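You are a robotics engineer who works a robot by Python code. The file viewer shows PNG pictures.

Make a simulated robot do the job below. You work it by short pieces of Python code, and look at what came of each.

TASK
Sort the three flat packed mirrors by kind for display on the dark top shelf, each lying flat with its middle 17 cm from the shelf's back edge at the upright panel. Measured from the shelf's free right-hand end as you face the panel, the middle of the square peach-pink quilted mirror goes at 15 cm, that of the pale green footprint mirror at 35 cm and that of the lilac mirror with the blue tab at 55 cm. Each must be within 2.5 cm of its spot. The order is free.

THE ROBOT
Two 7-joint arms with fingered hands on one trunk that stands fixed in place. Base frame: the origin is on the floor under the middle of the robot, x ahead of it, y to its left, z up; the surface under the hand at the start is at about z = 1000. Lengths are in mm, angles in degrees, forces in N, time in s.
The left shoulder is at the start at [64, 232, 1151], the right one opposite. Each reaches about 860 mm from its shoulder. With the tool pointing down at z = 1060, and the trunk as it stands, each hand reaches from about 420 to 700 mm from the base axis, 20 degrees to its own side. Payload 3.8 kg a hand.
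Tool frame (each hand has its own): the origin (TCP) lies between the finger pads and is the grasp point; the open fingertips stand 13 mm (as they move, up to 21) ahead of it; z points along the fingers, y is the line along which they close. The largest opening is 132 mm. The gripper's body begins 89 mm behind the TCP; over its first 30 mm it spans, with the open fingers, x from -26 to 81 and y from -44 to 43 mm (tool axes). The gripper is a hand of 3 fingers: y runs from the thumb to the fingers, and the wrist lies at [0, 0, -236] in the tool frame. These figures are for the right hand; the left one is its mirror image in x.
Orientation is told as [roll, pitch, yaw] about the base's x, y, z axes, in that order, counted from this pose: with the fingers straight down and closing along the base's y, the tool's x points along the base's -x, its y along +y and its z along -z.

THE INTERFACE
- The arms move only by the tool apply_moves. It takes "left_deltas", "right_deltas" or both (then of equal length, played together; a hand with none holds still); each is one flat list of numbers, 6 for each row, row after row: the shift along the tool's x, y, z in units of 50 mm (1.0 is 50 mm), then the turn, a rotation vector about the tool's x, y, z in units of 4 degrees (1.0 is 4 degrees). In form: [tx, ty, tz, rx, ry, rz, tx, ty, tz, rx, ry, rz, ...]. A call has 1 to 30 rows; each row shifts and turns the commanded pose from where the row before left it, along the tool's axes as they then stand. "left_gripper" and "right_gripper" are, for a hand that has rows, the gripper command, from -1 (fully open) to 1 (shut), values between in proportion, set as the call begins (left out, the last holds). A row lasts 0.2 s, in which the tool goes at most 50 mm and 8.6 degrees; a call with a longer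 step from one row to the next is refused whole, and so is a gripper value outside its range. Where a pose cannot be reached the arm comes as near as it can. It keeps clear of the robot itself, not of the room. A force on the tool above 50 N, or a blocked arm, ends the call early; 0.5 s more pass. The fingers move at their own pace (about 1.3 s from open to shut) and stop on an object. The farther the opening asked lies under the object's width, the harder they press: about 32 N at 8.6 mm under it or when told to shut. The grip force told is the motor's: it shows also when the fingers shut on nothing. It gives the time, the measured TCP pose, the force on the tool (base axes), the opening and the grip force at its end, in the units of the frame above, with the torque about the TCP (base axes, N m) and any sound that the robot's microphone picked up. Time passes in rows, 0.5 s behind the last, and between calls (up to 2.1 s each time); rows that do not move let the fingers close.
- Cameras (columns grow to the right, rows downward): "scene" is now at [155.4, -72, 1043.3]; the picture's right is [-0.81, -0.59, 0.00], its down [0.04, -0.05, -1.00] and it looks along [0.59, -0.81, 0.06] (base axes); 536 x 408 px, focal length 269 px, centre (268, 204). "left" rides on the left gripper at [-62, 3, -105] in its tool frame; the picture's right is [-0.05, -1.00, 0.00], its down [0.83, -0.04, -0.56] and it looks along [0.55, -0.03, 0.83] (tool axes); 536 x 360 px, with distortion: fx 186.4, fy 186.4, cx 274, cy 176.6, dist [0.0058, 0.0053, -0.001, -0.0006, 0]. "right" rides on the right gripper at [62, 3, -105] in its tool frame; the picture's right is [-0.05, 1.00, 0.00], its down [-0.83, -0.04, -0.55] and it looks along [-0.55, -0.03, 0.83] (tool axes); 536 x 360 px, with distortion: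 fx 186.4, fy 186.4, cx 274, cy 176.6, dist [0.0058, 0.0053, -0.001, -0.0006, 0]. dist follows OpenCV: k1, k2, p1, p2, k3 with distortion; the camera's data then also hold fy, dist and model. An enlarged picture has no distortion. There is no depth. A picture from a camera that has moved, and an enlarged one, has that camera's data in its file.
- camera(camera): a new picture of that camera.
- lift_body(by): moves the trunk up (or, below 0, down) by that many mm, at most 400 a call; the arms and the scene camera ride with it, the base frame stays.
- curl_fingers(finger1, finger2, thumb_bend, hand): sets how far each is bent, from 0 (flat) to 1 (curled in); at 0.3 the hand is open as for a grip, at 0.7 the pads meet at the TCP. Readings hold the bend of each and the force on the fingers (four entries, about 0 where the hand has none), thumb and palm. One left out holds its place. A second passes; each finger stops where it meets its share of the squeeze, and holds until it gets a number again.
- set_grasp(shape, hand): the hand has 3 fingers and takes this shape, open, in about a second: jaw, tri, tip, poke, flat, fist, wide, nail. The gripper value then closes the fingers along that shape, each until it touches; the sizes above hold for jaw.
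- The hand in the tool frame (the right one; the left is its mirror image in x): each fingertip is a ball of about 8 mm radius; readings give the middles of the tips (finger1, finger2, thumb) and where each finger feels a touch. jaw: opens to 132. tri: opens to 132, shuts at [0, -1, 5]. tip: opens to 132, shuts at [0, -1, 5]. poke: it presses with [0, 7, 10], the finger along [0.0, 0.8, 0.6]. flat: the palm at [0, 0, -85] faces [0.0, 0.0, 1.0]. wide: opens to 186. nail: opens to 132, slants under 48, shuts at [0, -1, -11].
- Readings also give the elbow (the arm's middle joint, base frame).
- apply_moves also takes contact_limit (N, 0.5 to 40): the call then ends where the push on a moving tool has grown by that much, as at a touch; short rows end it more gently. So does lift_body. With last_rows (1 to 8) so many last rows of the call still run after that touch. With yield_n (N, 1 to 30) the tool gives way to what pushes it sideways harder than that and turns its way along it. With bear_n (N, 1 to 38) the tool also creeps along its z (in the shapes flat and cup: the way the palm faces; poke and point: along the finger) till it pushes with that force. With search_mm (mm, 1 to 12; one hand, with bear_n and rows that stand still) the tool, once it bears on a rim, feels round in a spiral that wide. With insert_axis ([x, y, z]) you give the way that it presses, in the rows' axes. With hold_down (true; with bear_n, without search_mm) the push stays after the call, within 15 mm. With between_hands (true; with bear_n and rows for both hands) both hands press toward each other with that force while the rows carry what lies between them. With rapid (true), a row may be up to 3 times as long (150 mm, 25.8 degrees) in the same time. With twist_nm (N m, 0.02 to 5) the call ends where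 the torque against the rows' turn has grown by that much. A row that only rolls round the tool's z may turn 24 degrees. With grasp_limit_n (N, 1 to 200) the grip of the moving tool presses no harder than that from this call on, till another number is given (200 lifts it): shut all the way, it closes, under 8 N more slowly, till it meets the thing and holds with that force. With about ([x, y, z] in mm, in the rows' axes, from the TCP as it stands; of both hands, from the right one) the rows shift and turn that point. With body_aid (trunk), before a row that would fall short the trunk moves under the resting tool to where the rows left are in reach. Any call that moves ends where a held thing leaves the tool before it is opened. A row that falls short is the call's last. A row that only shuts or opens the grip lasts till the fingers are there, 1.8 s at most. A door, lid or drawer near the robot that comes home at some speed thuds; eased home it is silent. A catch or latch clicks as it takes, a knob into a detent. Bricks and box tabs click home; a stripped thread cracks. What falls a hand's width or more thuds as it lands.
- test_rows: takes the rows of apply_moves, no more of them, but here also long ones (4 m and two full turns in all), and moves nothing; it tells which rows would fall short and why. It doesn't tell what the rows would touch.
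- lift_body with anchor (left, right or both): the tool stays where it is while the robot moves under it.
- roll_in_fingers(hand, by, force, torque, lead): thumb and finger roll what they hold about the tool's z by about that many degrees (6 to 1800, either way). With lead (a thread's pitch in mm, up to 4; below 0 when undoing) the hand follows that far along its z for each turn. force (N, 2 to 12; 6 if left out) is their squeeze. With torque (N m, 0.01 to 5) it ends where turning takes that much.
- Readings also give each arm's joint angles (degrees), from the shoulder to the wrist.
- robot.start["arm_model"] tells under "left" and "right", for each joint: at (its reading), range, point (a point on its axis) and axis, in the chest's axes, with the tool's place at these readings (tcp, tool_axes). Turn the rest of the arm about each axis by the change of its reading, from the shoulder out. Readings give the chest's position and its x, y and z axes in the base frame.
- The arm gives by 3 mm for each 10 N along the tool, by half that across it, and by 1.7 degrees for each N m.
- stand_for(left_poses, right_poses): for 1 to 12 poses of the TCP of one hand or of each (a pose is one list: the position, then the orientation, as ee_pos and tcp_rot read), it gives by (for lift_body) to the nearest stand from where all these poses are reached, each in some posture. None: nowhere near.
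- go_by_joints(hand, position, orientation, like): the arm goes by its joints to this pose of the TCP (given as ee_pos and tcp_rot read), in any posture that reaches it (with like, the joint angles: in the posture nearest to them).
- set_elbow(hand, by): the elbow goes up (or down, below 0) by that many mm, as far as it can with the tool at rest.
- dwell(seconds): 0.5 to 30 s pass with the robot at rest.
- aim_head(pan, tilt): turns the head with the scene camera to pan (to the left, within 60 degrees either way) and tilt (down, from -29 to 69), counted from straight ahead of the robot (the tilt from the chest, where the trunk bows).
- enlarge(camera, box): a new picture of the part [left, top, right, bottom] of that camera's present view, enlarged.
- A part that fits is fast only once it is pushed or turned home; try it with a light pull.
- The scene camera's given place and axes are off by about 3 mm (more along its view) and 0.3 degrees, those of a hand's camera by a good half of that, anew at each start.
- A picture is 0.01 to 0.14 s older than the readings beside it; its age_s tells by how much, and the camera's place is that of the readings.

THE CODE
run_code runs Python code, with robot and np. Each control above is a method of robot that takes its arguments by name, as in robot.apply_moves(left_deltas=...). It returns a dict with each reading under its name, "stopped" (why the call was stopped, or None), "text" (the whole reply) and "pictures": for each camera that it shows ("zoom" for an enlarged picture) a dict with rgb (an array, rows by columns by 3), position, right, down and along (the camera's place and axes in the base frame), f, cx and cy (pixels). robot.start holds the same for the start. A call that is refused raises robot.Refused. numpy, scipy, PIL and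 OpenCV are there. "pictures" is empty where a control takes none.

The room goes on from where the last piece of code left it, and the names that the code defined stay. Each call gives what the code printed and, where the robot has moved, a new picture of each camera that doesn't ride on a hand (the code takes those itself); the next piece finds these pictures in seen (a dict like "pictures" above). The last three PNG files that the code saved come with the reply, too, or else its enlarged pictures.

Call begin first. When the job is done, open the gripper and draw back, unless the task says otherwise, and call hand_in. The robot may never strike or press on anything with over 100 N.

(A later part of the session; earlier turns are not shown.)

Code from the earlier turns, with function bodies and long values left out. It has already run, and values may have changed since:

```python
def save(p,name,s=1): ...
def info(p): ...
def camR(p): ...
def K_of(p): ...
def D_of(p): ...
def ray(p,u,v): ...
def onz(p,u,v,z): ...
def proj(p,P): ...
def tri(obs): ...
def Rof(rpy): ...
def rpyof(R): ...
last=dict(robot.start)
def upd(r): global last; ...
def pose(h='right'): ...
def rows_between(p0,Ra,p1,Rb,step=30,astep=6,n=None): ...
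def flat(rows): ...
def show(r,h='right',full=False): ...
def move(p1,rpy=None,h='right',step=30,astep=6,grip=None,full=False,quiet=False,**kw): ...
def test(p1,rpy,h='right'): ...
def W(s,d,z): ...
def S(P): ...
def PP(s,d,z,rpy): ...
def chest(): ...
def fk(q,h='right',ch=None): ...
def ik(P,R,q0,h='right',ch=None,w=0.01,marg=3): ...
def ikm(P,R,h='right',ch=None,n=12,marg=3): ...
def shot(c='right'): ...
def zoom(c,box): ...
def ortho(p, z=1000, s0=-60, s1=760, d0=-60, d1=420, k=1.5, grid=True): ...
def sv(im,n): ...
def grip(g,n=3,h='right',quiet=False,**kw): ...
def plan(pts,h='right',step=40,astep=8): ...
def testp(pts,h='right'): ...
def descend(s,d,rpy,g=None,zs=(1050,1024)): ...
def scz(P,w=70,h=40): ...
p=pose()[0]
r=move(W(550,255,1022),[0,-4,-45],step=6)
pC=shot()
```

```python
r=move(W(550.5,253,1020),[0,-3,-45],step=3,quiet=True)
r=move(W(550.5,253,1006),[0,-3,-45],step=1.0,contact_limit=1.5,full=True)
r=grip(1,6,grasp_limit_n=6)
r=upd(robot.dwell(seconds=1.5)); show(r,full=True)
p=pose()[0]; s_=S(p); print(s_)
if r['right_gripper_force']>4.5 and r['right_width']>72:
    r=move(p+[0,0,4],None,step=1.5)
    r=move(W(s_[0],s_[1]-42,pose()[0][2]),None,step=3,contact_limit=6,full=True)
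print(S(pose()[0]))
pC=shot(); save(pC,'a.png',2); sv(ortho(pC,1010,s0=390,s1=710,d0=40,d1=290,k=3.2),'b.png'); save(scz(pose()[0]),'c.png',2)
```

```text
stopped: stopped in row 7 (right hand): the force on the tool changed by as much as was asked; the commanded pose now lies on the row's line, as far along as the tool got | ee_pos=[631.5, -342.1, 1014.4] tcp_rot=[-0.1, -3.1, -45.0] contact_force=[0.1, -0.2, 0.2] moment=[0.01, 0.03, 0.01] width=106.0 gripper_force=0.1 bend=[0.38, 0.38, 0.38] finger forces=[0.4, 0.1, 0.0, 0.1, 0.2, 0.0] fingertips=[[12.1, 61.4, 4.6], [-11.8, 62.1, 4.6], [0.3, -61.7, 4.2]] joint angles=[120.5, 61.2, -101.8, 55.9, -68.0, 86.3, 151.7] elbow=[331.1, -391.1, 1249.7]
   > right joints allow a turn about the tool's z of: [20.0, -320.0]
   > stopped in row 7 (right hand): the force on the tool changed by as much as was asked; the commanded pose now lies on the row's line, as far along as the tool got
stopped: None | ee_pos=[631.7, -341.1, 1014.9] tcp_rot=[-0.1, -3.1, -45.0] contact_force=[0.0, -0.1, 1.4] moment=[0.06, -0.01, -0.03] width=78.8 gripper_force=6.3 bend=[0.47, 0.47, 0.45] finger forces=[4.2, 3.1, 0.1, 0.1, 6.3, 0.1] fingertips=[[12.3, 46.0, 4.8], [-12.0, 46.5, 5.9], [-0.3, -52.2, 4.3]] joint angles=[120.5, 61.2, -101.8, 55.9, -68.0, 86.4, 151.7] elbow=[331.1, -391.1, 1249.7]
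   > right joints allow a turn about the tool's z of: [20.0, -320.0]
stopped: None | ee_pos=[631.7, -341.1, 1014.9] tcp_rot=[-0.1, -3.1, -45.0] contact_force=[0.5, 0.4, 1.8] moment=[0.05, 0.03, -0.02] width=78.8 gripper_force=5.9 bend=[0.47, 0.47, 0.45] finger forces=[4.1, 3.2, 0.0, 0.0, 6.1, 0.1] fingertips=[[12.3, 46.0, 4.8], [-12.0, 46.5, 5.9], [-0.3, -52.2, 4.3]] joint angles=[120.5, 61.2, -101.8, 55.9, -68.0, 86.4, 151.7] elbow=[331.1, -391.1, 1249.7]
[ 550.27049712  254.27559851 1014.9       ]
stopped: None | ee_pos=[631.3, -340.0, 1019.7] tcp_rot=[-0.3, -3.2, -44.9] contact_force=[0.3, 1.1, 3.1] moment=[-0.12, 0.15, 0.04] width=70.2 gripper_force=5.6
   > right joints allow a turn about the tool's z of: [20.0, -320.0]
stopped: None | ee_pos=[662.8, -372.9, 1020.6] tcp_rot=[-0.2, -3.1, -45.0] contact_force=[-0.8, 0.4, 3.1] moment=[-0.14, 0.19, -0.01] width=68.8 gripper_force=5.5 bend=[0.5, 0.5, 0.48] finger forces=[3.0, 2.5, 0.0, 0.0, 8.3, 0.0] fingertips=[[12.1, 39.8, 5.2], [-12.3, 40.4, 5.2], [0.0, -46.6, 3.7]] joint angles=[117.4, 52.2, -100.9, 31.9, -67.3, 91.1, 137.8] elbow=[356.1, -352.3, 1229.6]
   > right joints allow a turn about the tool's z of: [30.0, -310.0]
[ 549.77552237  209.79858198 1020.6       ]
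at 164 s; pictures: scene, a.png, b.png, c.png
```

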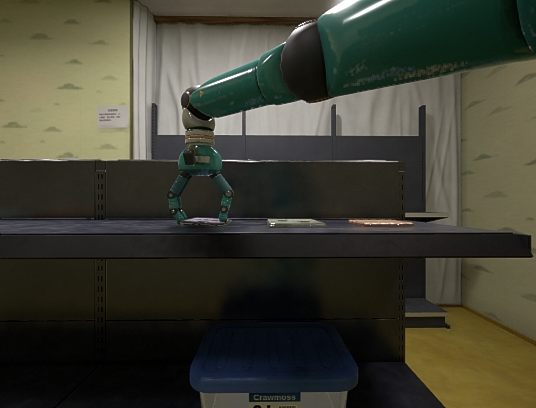

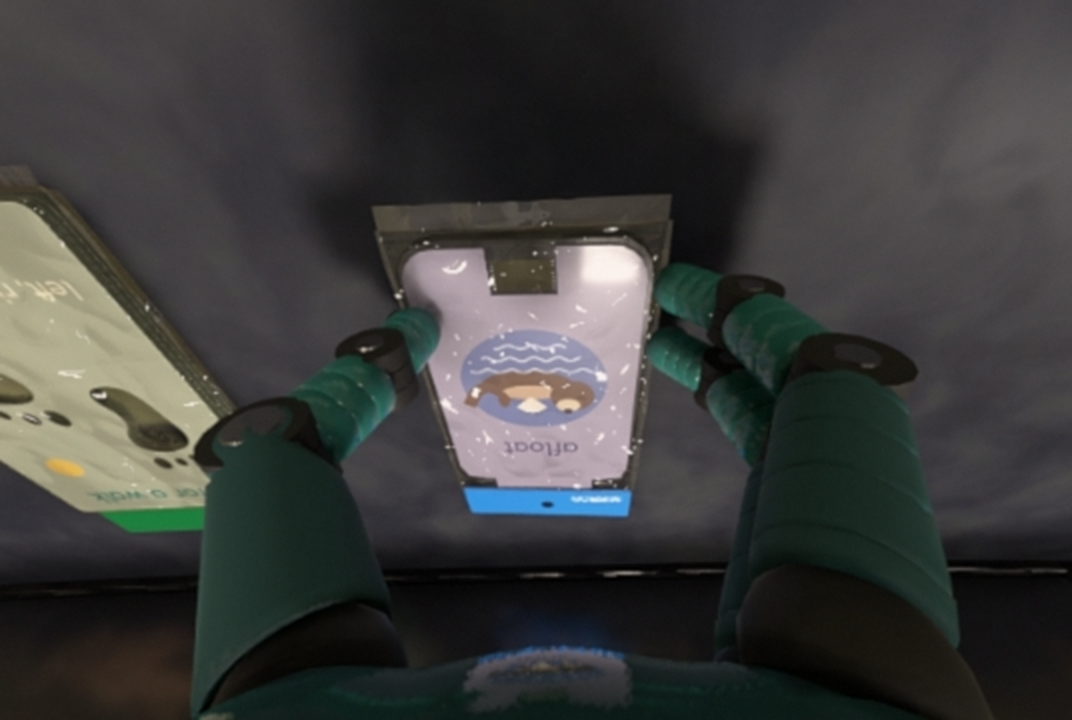

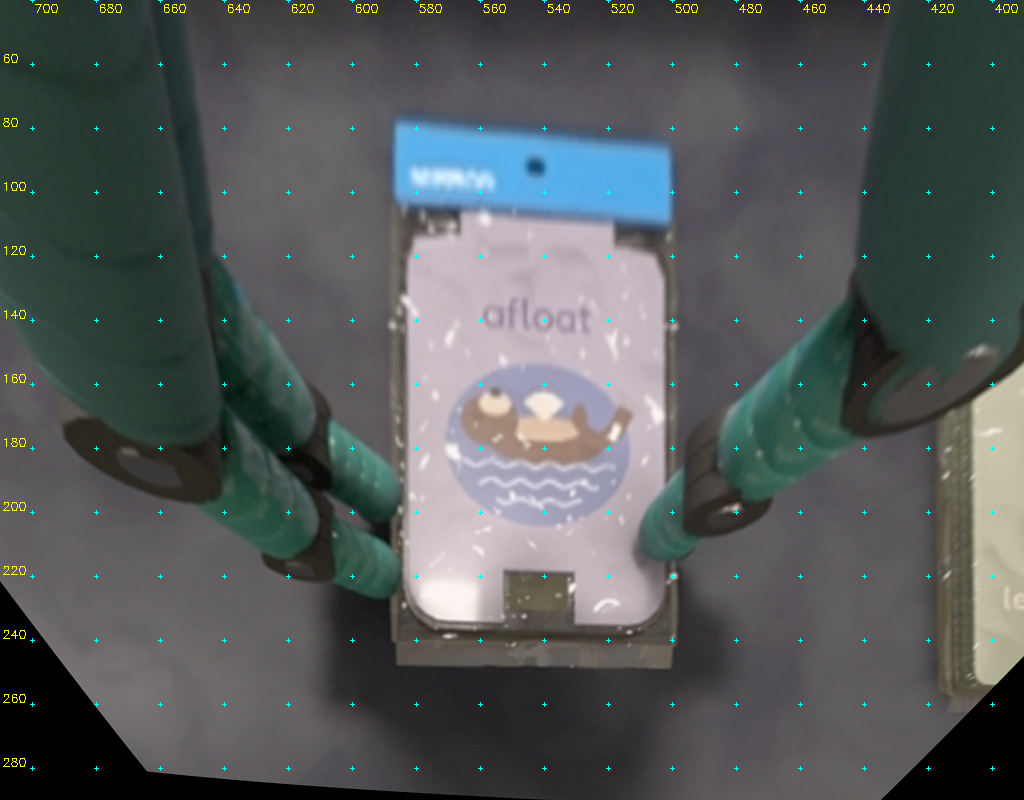

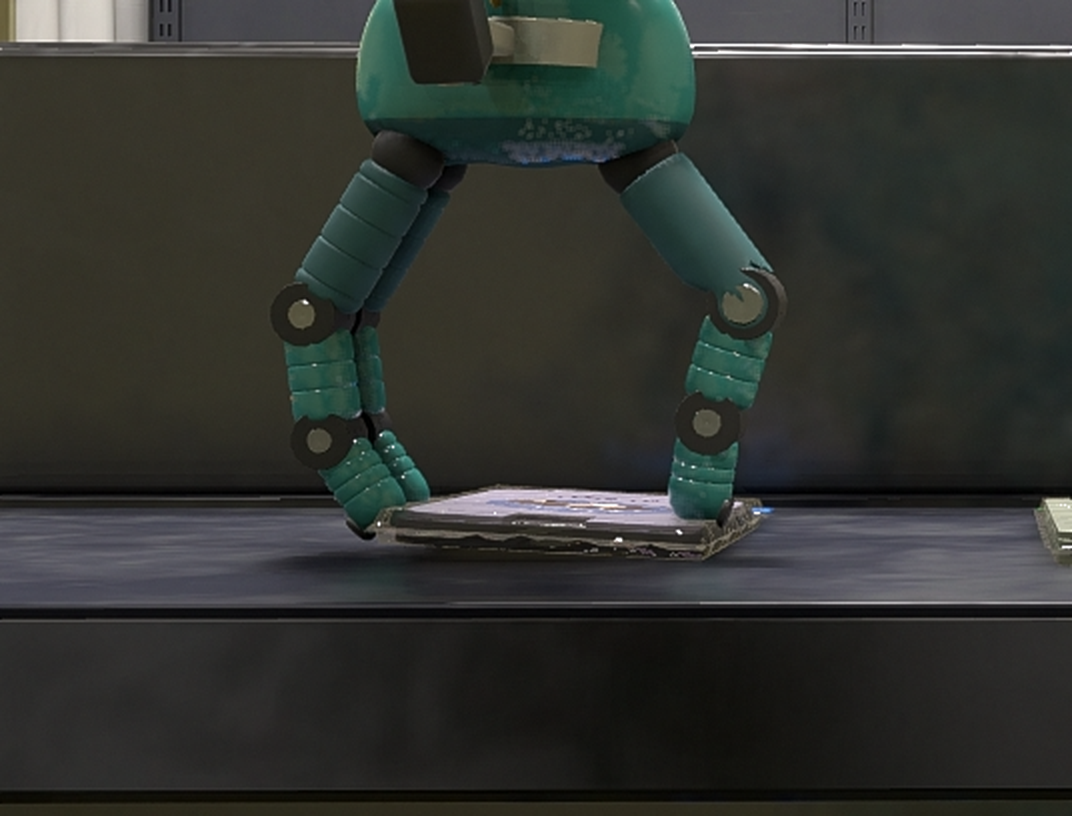

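```python
s_=S(pose()[0])
r=move(W(s_[0]+6,s_[1]+1,1020.0),None,step=1.5,contact_limit=5)
r=upd(robot.apply_moves(right_deltas=[0,0,0,0.1,0,0]*6,about=[0,-46,12],contact_limit=2.5)); show(r,full=True)
save(scz(pose()[0]),'a.png',2)
r=grip(-0.7,5)
p=pose()[0]
save(scz(pose()[0]),'b.png',2)
pC=shot(); save(pC,'c.png',2)
```

```text
stopped: None | ee_pos=[666.1, -367.4, 1019.8] tcp_rot=[-0.3, -3.2, -45.0] contact_force=[-1.3, 0.1, 4.5] moment=[-0.17, 0.16, -0.03] width=68.8 gripper_force=5.8
   > right joints allow a turn about the tool's z of: [30.0, -310.0]
stopped: stopped in row 3 (right hand): the force on the tool changed by as much as was asked; the commanded pose now lies on the row's line, as far along as the tool got | ee_pos=[666.3, -367.3, 1020.1] tcp_rot=[-0.8, -2.7, -45.1] contact_force=[-0.8, 0.3, 1.9] moment=[-0.11, 0.09, 0.01] width=68.8 gripper_force=6.2 bend=[0.5, 0.5, 0.48] finger forces=[3.0, 2.6, 0.0, 0.0, 7.3, 0.1] fingertips=[[12.1, 39.8, 5.2], [-11.6, 40.5, 4.2], [0.2, -46.4, 4.3]] joint angles=[116.9, 48.8, -100.9, 26.0, -67.3, 92.8, 135.5] elbow=[362.5, -332.4, 1221.6]
   > right joints allow a turn about the tool's z of: [30.0, -310.0]
   > stopped in row 3 (right hand): the force on the tool changed by as much as was asked; the commanded pose now lies on the row's line, as far along as the tool got
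stopped: None | ee_pos=[665.4, -369.0, 1020.1] tcp_rot=[-1.0, -2.8, -45.1] contact_force=[-0.2, -1.3, 3.3] moment=[-0.14, 0.19, 0.03] width=111.9 gripper_force=0.0 bend=[0.36, 0.36, 0.36] finger forces=[0.1, 0.0, 0.1, 0.1, 3.3, 0.0] fingertips=[[12.0, 63.3, 6.1], [-11.9, 63.2, 5.4], [0.5, -63.2, 3.8]] joint angles=[116.9, 48.6, -101.0, 25.7, -67.4, 93.0, 135.4] elbow=[362.5, -332.4, 1221.6]
   > right joints allow a turn about the tool's z of: [30.0, -310.0]
at 169 s; pictures: scene, a.png, b.png, c.png
```

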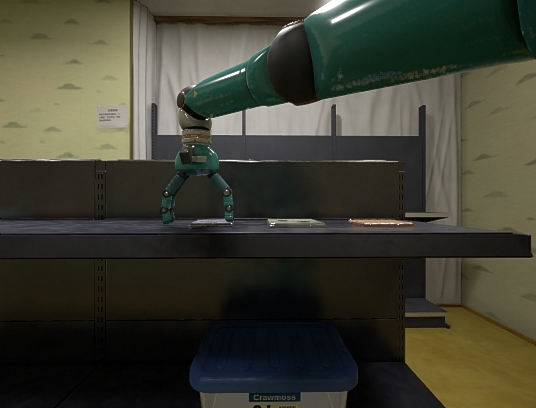

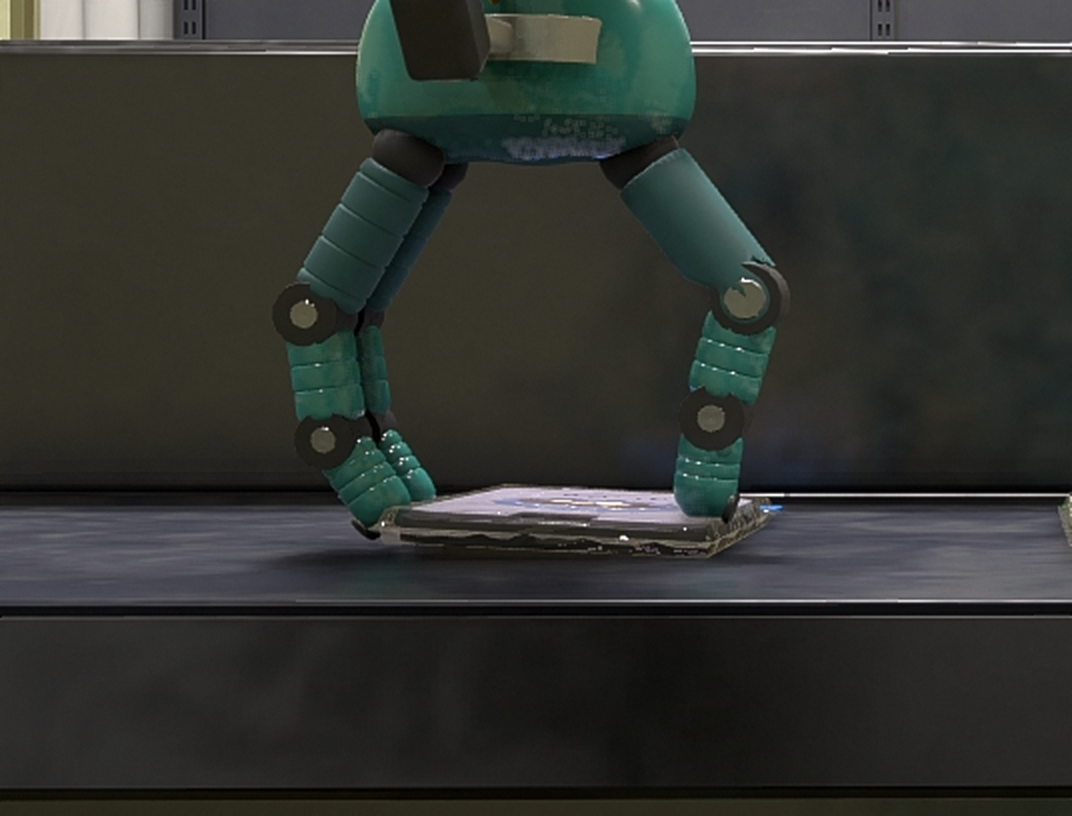

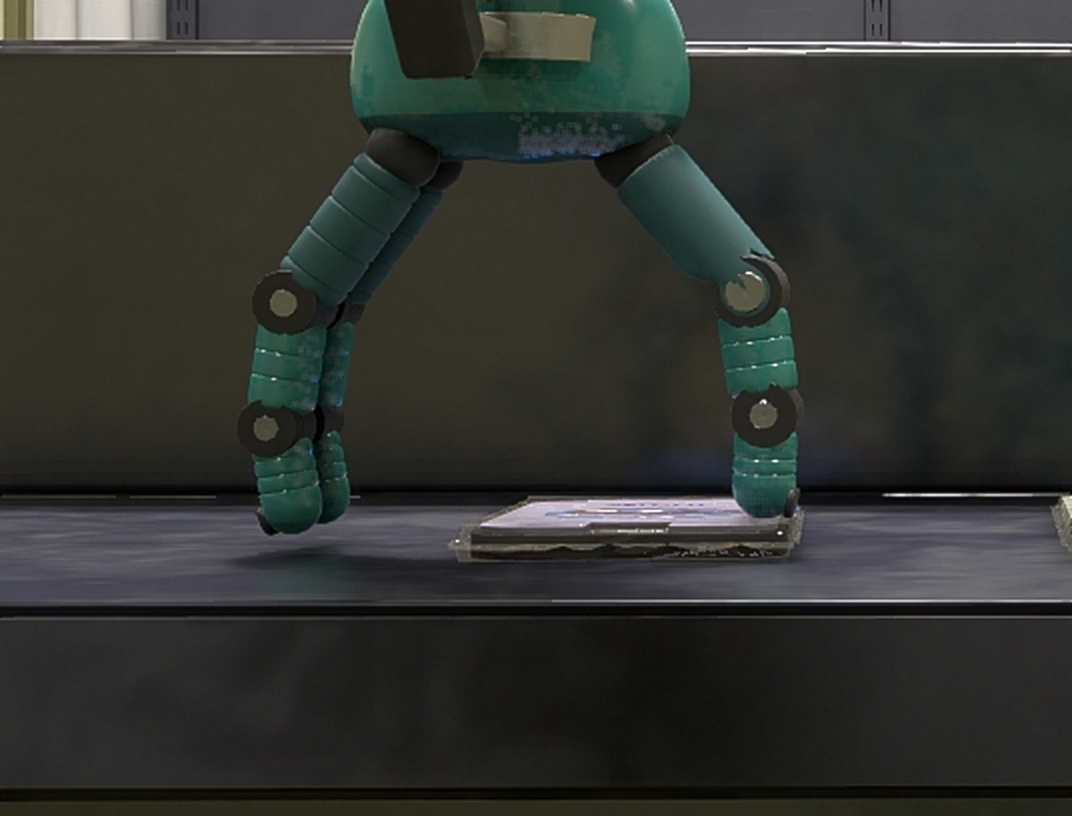

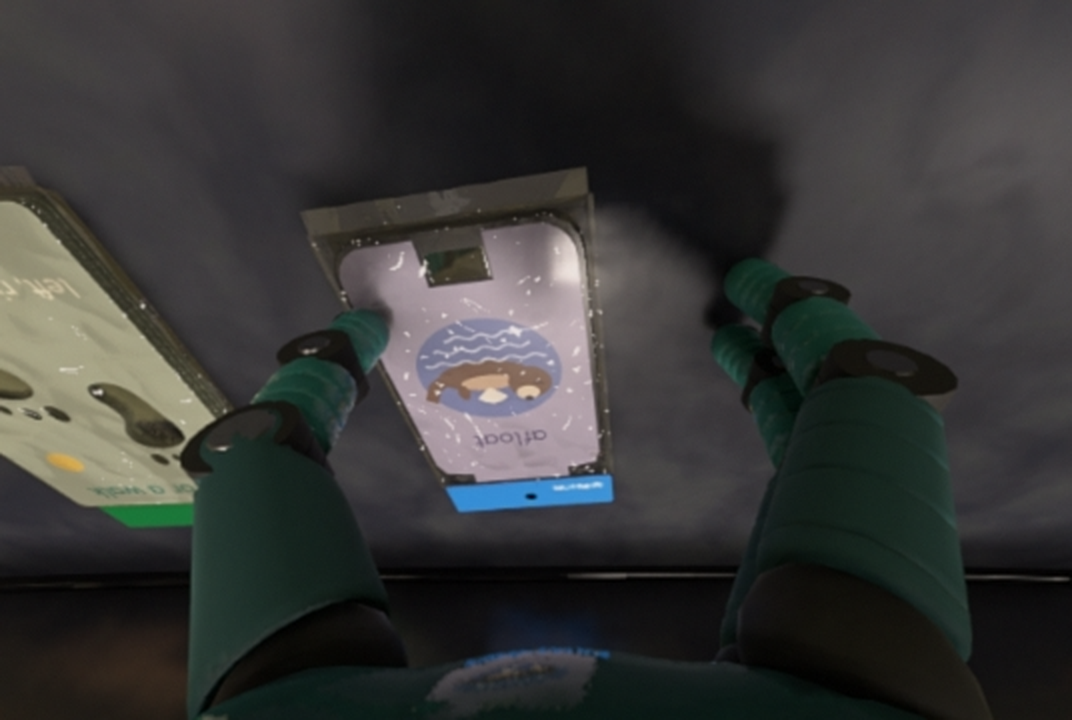

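```python
sv(ortho(pC,1008,s0=390,s1=710,d0=40,d1=290,k=3.2),'a.png')
for g in (-0.5,-0.32,-0.17):
    r=grip(g,2,quiet=True)
r=upd(robot.dwell(seconds=1.0)); show(r,full=True)
pC=shot(); sv(ortho(pC,1008,s0=390,s1=710,d0=40,d1=290,k=3.2),'b.png'); save(scz(pose()[0]),'c.png',2)
```

```text
stopped: None | ee_pos=[666.2, -366.2, 1021.4] tcp_rot=[-1.0, -2.8, -45.1] contact_force=[1.0, 0.3, 6.1] moment=[-0.19, 0.19, -0.02] width=77.7 gripper_force=0.0 bend=[0.47, 0.47, 0.47] finger forces=[0.0, 0.1, 0.0, 0.0, 5.8, 0.0] fingertips=[[12.2, 45.7, 5.2], [-11.0, 45.4, 5.6], [-0.2, -48.0, 5.7]] joint angles=[117.0, 48.5, -101.0, 25.6, -67.4, 93.1, 135.4] elbow=[364.1, -332.8, 1220.1]
at 175 s; pictures: scene, a.png, b.png, c.png
```

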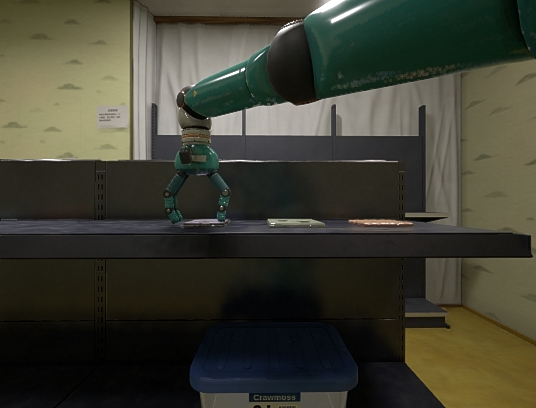

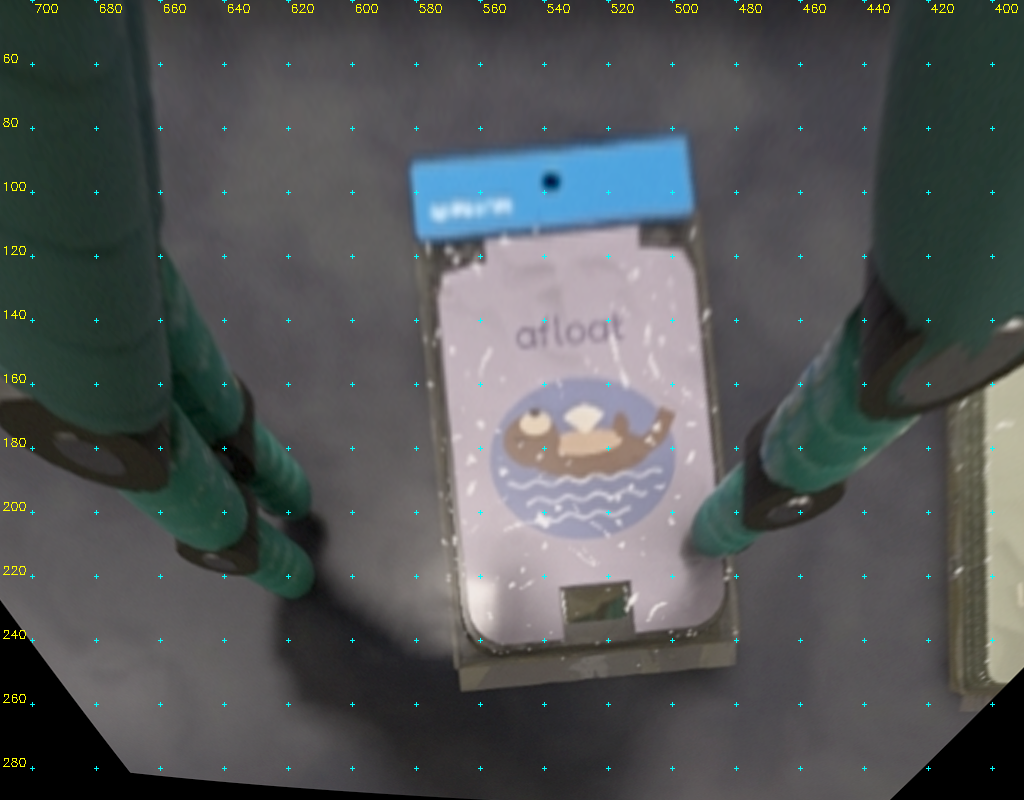

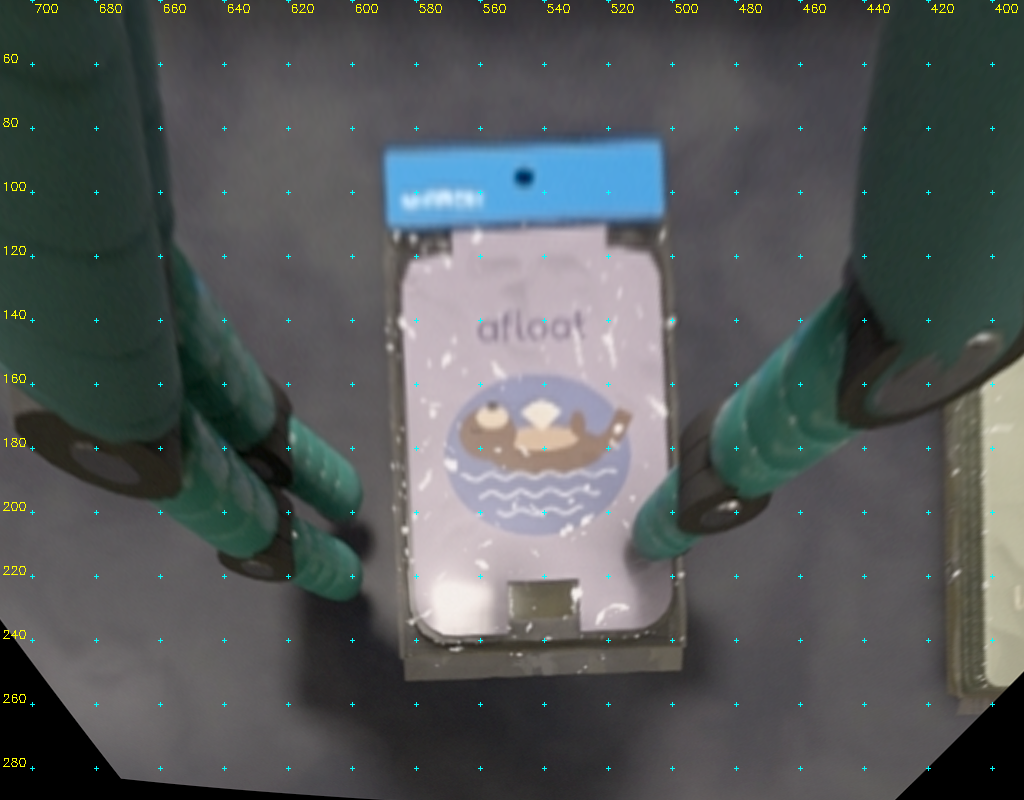

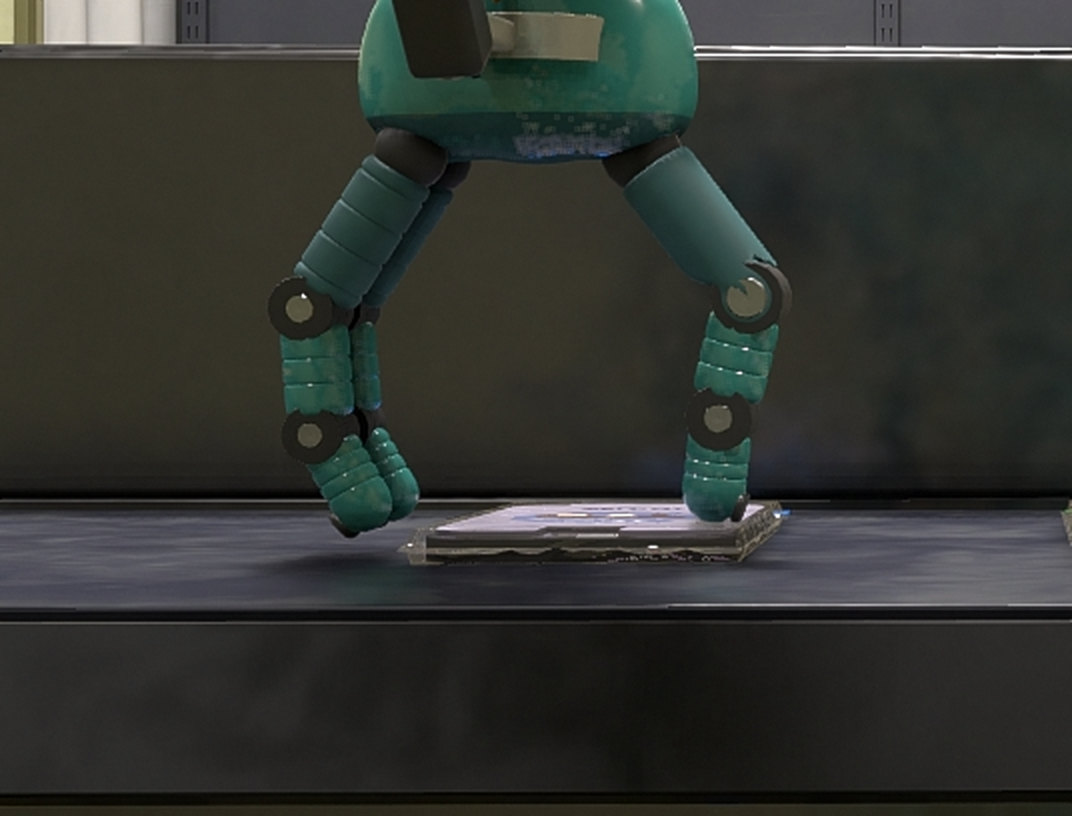

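```python
r=grip(-0.05,2)
p=pose()[0]
print(testp([(p+[0,0,12],last['right_tcp_rot']),(W(535,280,1075),[0,0,-45])]))
r=move(p+[0,0,12],None,step=3)
r=move(W(535,280,1075),[0,0,-45],step=15)
r=grip(-1,4,quiet=True)
pL=shot(); save(pL,'a.png',2); sv(ortho(pL,1008,s0=280,s1=680,d0=-20,d1=320,k=2.6),'b.png')
```

```text
stopped: None | ee_pos=[666.1, -366.6, 1021.3] tcp_rot=[-1.1, -2.8, -45.0] contact_force=[0.5, 0.5, 5.1] moment=[-0.15, 0.2, 0.01] width=69.1 gripper_force=0.1 bend=[0.49, 0.5, 0.49] finger forces=[0.1, 0.0, 0.1, 0.1, 5.5, 0.0] fingertips=[[12.9, 42.3, 5.2], [-11.6, 42.4, 4.5], [0.2, -44.1, 4.1]] joint angles=[117.0, 48.5, -101.0, 25.5, -67.4, 93.1, 135.4] elbow=[364.1, -332.8, 1220.1]
   > right joints allow a turn about the tool's z of: [30.0, -310.0]
every row is in reach
right fingertips at the last pose, as now bent (base frame): [[624.0, -297.0, 1067.0], [641.0, -314.0, 1067.0], [571.0, -366.0, 1068.0]]
stopped: None | ee_pos=[667.5, -368.6, 1031.2] tcp_rot=[-0.7, -2.8, -44.9] contact_force=[0.2, -0.6, 0.9] moment=[0.01, 0.02, 0.01] width=69.3 gripper_force=0.1
   > right joints allow a turn about the tool's z of: [40.0, -310.0]
stopped: None | ee_pos=[601.8, -334.4, 1074.6] tcp_rot=[-0.1, -0.4, -45.1] contact_force=[0.1, 0.3, 0.7] moment=[0.03, 0.0, 0.01] width=69.3 gripper_force=0.1
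   > right joints allow a turn about the tool's z of: [20.0, -320.0]
at 180 s; pictures: scene, a.png, b.png
```

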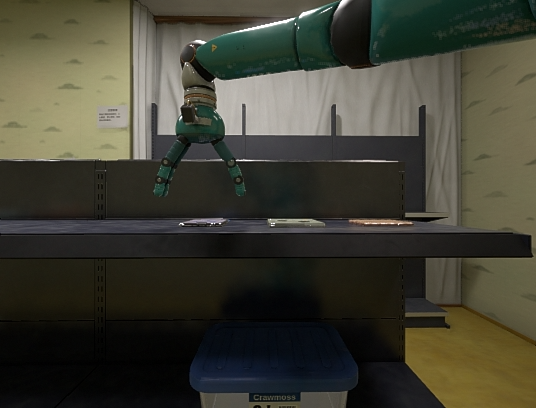

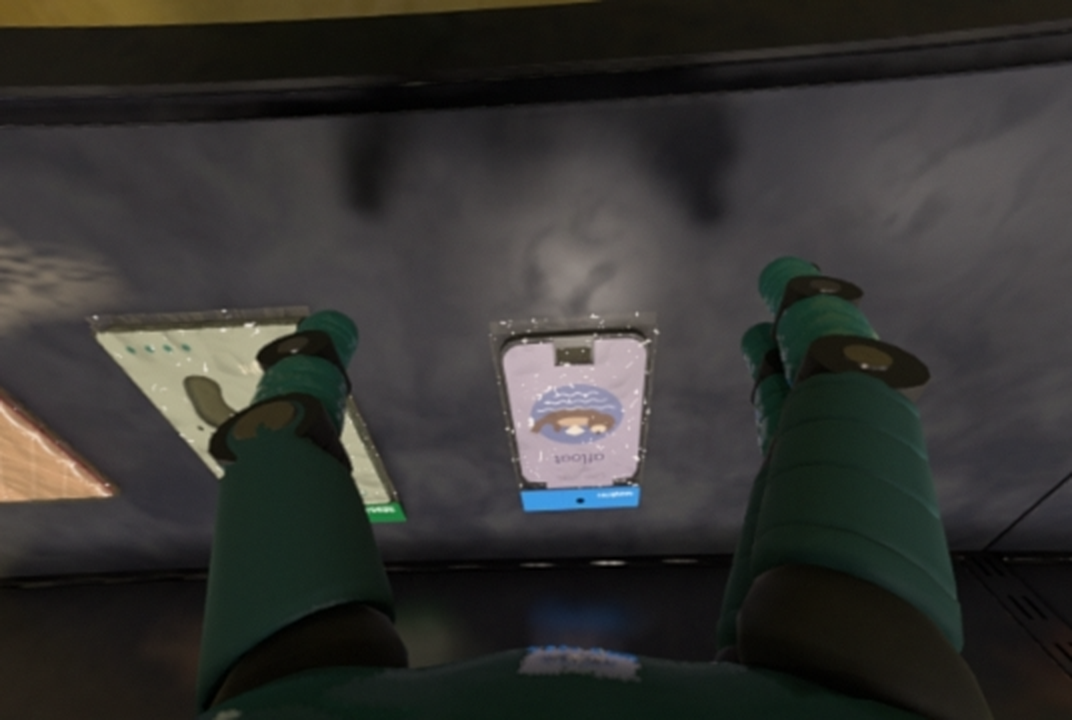

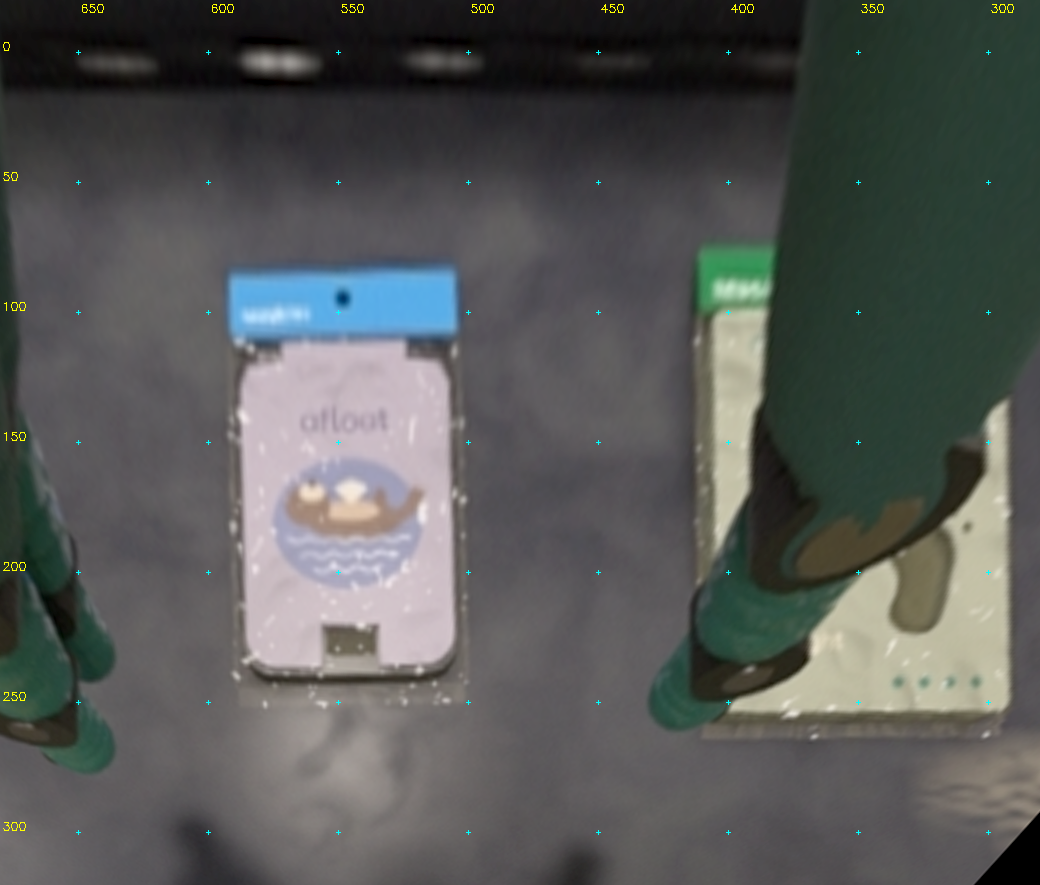

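```python
print(testp([(W(400,330,1100),[0,0,-45]),(W(70,260,1110),[0,0,-45]),(W(340,420,1190),[0,0,-45])]))
r=move(W(400,330,1100),[0,0,-45],step=25)
r=move(W(70,260,1110),[0,0,-45],step=25,full=True)
pE=shot(); save(pE,'a.png',2); sv(ortho(pE,999.5,s0=-60,s1=340,d0=-40,d1=380,k=2.3),'b.png')
```

```text
every row is in reach
right fingertips at the last pose, as now bent (base frame): [[409.0, -312.0, 1184.0], [426.0, -329.0, 1184.0], [312.0, -426.0, 1185.0]]
stopped: None | ee_pos=[470.4, -394.2, 1099.1] tcp_rot=[0.0, -0.2, -45.2] contact_force=[0.5, -0.2, 0.0] moment=[0.02, 0.01, -0.04] width=131.2 gripper_force=0.0
   > right joints allow a turn about the tool's z of: [10.0, -330.0]
stopped: None | ee_pos=[288.8, -676.3, 1109.2] tcp_rot=[0.4, 0.0, -45.0] contact_force=[-0.6, 0.6, 0.0] moment=[0.03, -0.03, -0.02] width=131.2 gripper_force=0.1 bend=[0.3, 0.3, 0.3] finger forces=[0.0, 0.0, 0.1, 0.0, 0.0, 0.0] fingertips=[[11.8, 73.7, 5.8], [-12.1, 74.7, 5.6], [-0.1, -75.1, 4.3]] joint angles=[135.9, 121.5, -96.7, 72.9, -86.7, 114.2, 113.3] elbow=[48.8, -547.1, 1220.7]
   > right joints allow a turn about the tool's z of: [60.0, -280.0]
at 185 s; pictures: scene, a.png, b.png
```

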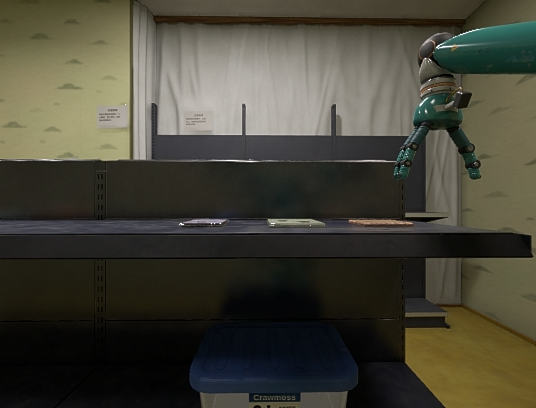

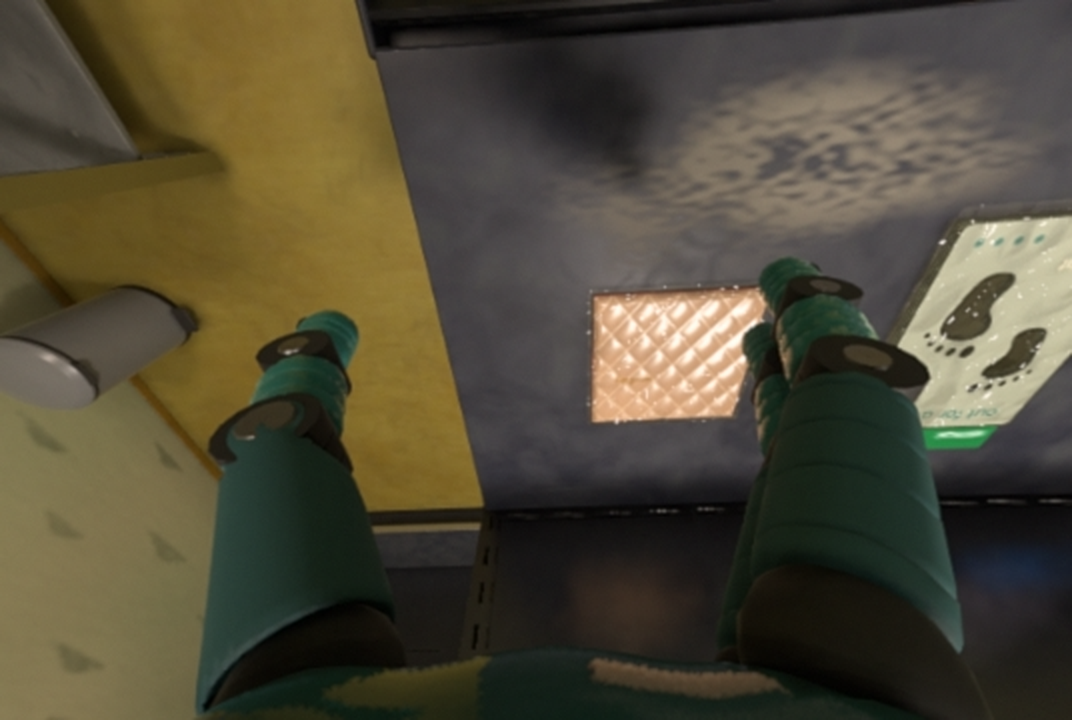

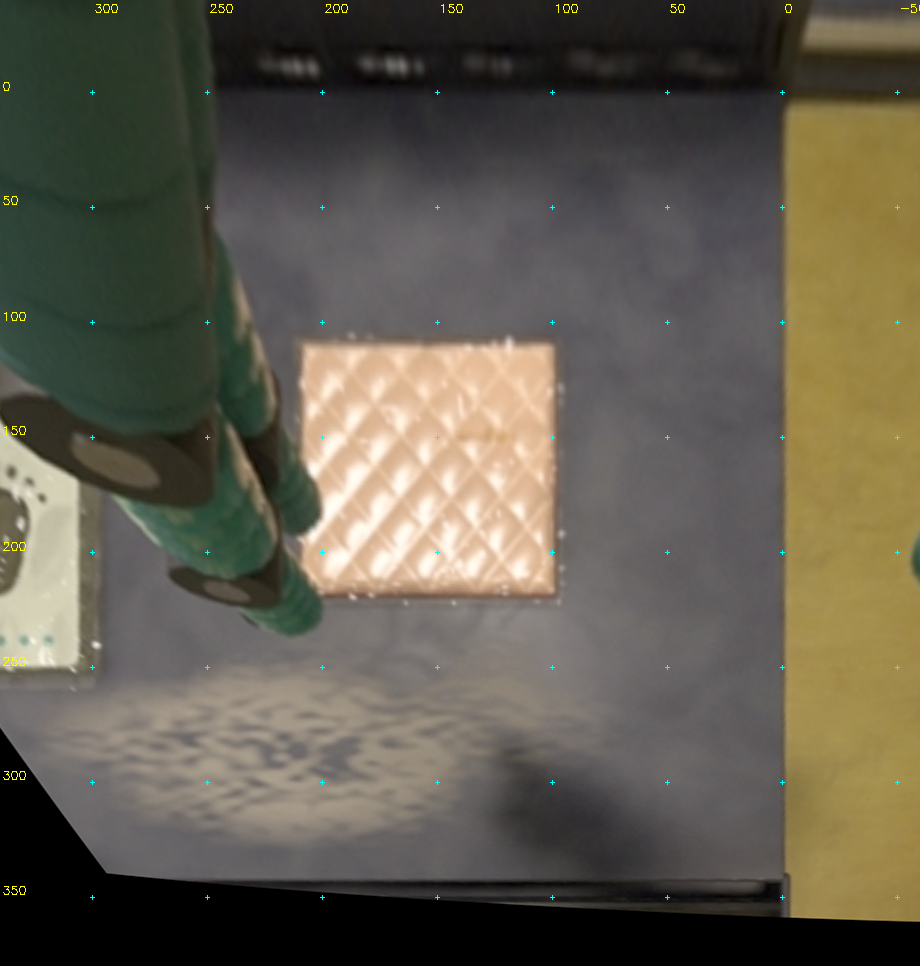

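```python
r=move(W(200,380,1130),[0,0,-45],step=25,quiet=True)
print(testp([(W(350,440,1170),[0,0,-45])]))
r=move(W(350,440,1170),[0,0,-45],step=25,full=True)
r=upd(robot.set_grasp(shape='wide',hand='right'))
r=upd(robot.dwell(seconds=2))
pF=shot(); save(pF,'a.png',2); sv(ortho(pF,1007),'b.png')
r=upd(robot.set_grasp(shape='jaw',hand='right')); show(r)
save(zoom('scene',[160,185,430,260]),'c.png',2)
```

```text
every row is in reach
right fingertips at the last pose, as now bent (base frame): [[404.0, -291.0, 1165.0], [421.0, -308.0, 1165.0], [307.0, -405.0, 1166.0]]
stopped: None | ee_pos=[360.9, -351.3, 1170.6] tcp_rot=[-0.1, 0.0, -45.2] contact_force=[-0.2, 0.1, 0.5] moment=[0.01, -0.02, 0.0] width=131.2 gripper_force=0.1 bend=[0.3, 0.3, 0.3] finger forces=[0.0, 0.0, 0.1, 0.1, 0.1, 0.0] fingertips=[[11.8, 73.7, 5.8], [-12.1, 74.7, 5.6], [-0.1, -75.1, 4.3]] joint angles=[24.7, 138.6, 10.5, 102.8, -40.1, 92.3, 158.6] elbow=[82.2, -451.3, 1372.0]
   > right joints allow a turn about the tool's z of: [20.0, -340.0]
stopped: None | ee_pos=[360.8, -351.8, 1170.3] tcp_rot=[0.1, 0.1, -45.1] contact_force=[0.6, -0.2, 0.1] moment=[0.02, 0.01, -0.01] width=130.8 gripper_force=0.1
at 194 s; pictures: scene, a.png, b.png, c.png
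```

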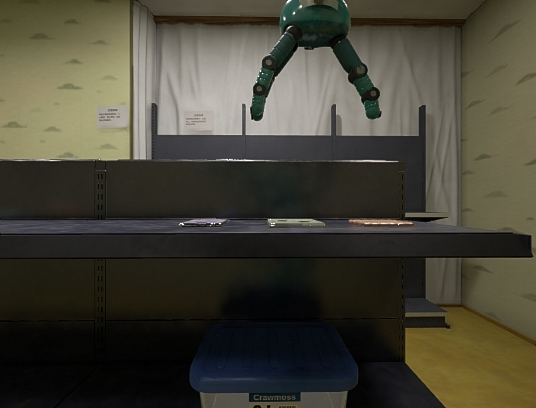

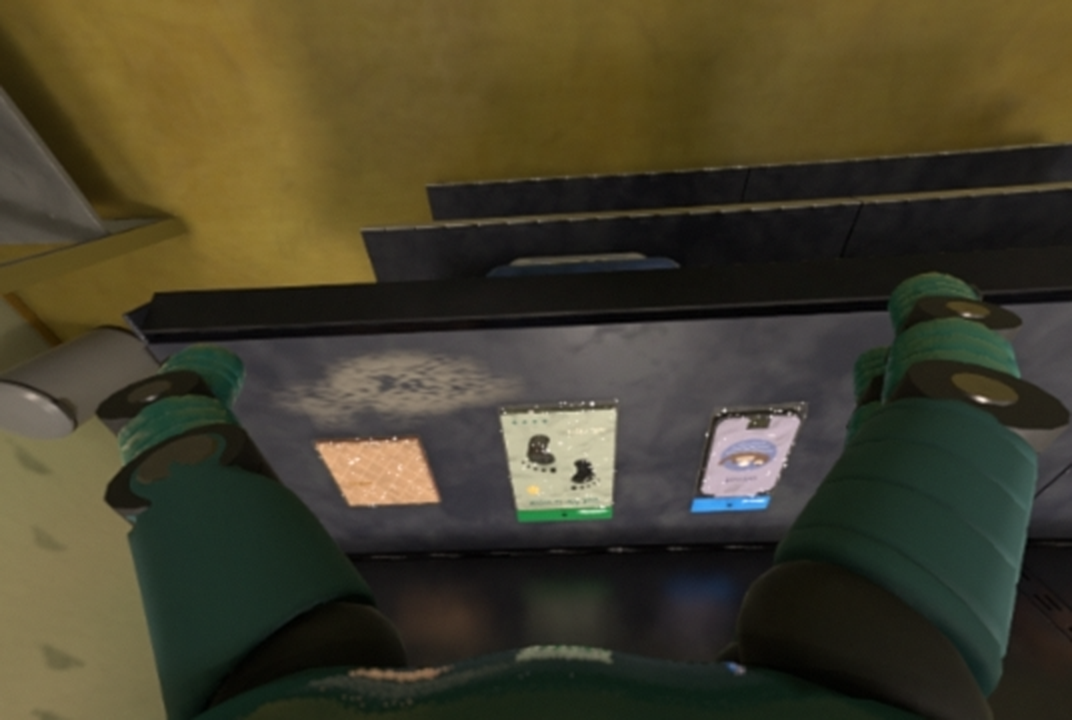

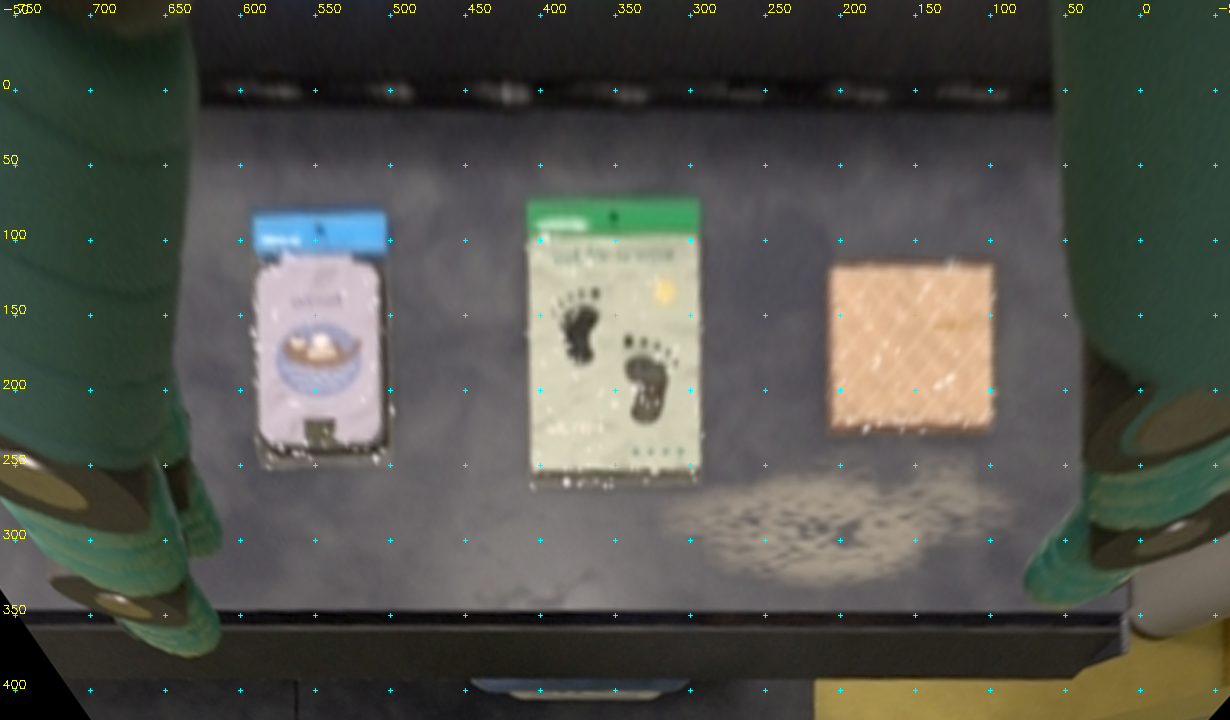

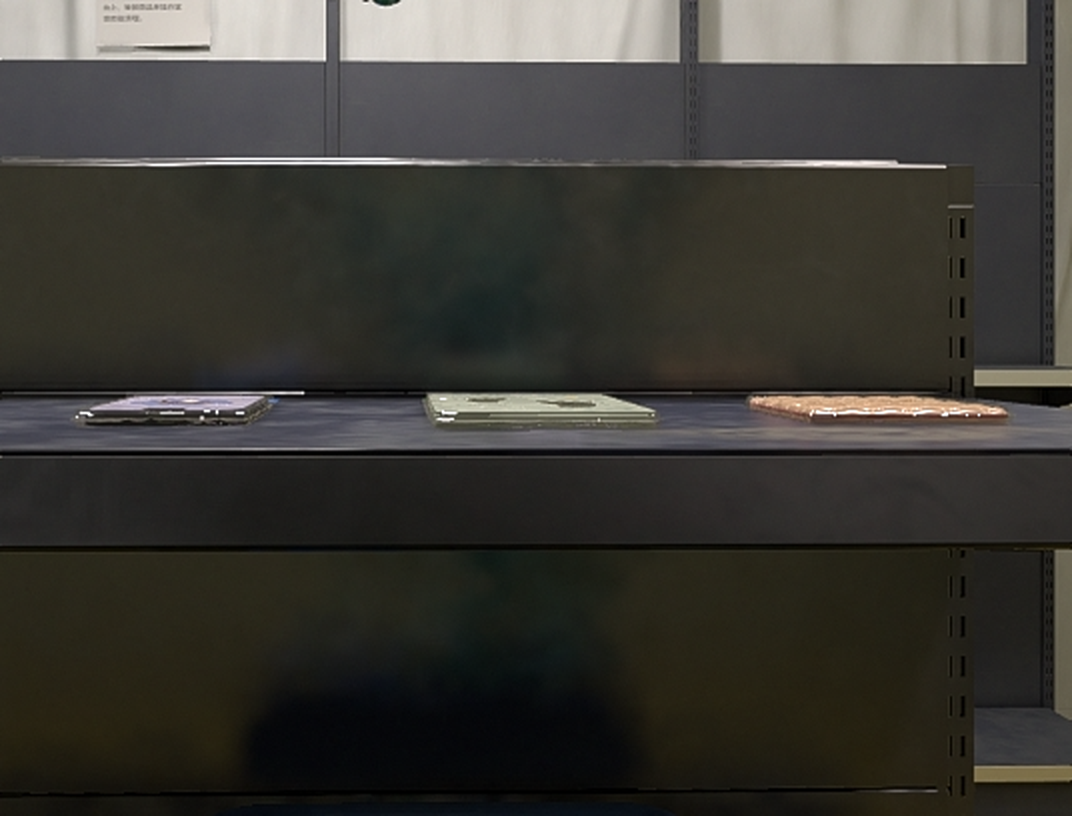

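Request:
hand_in()

```text
Handed in.
```

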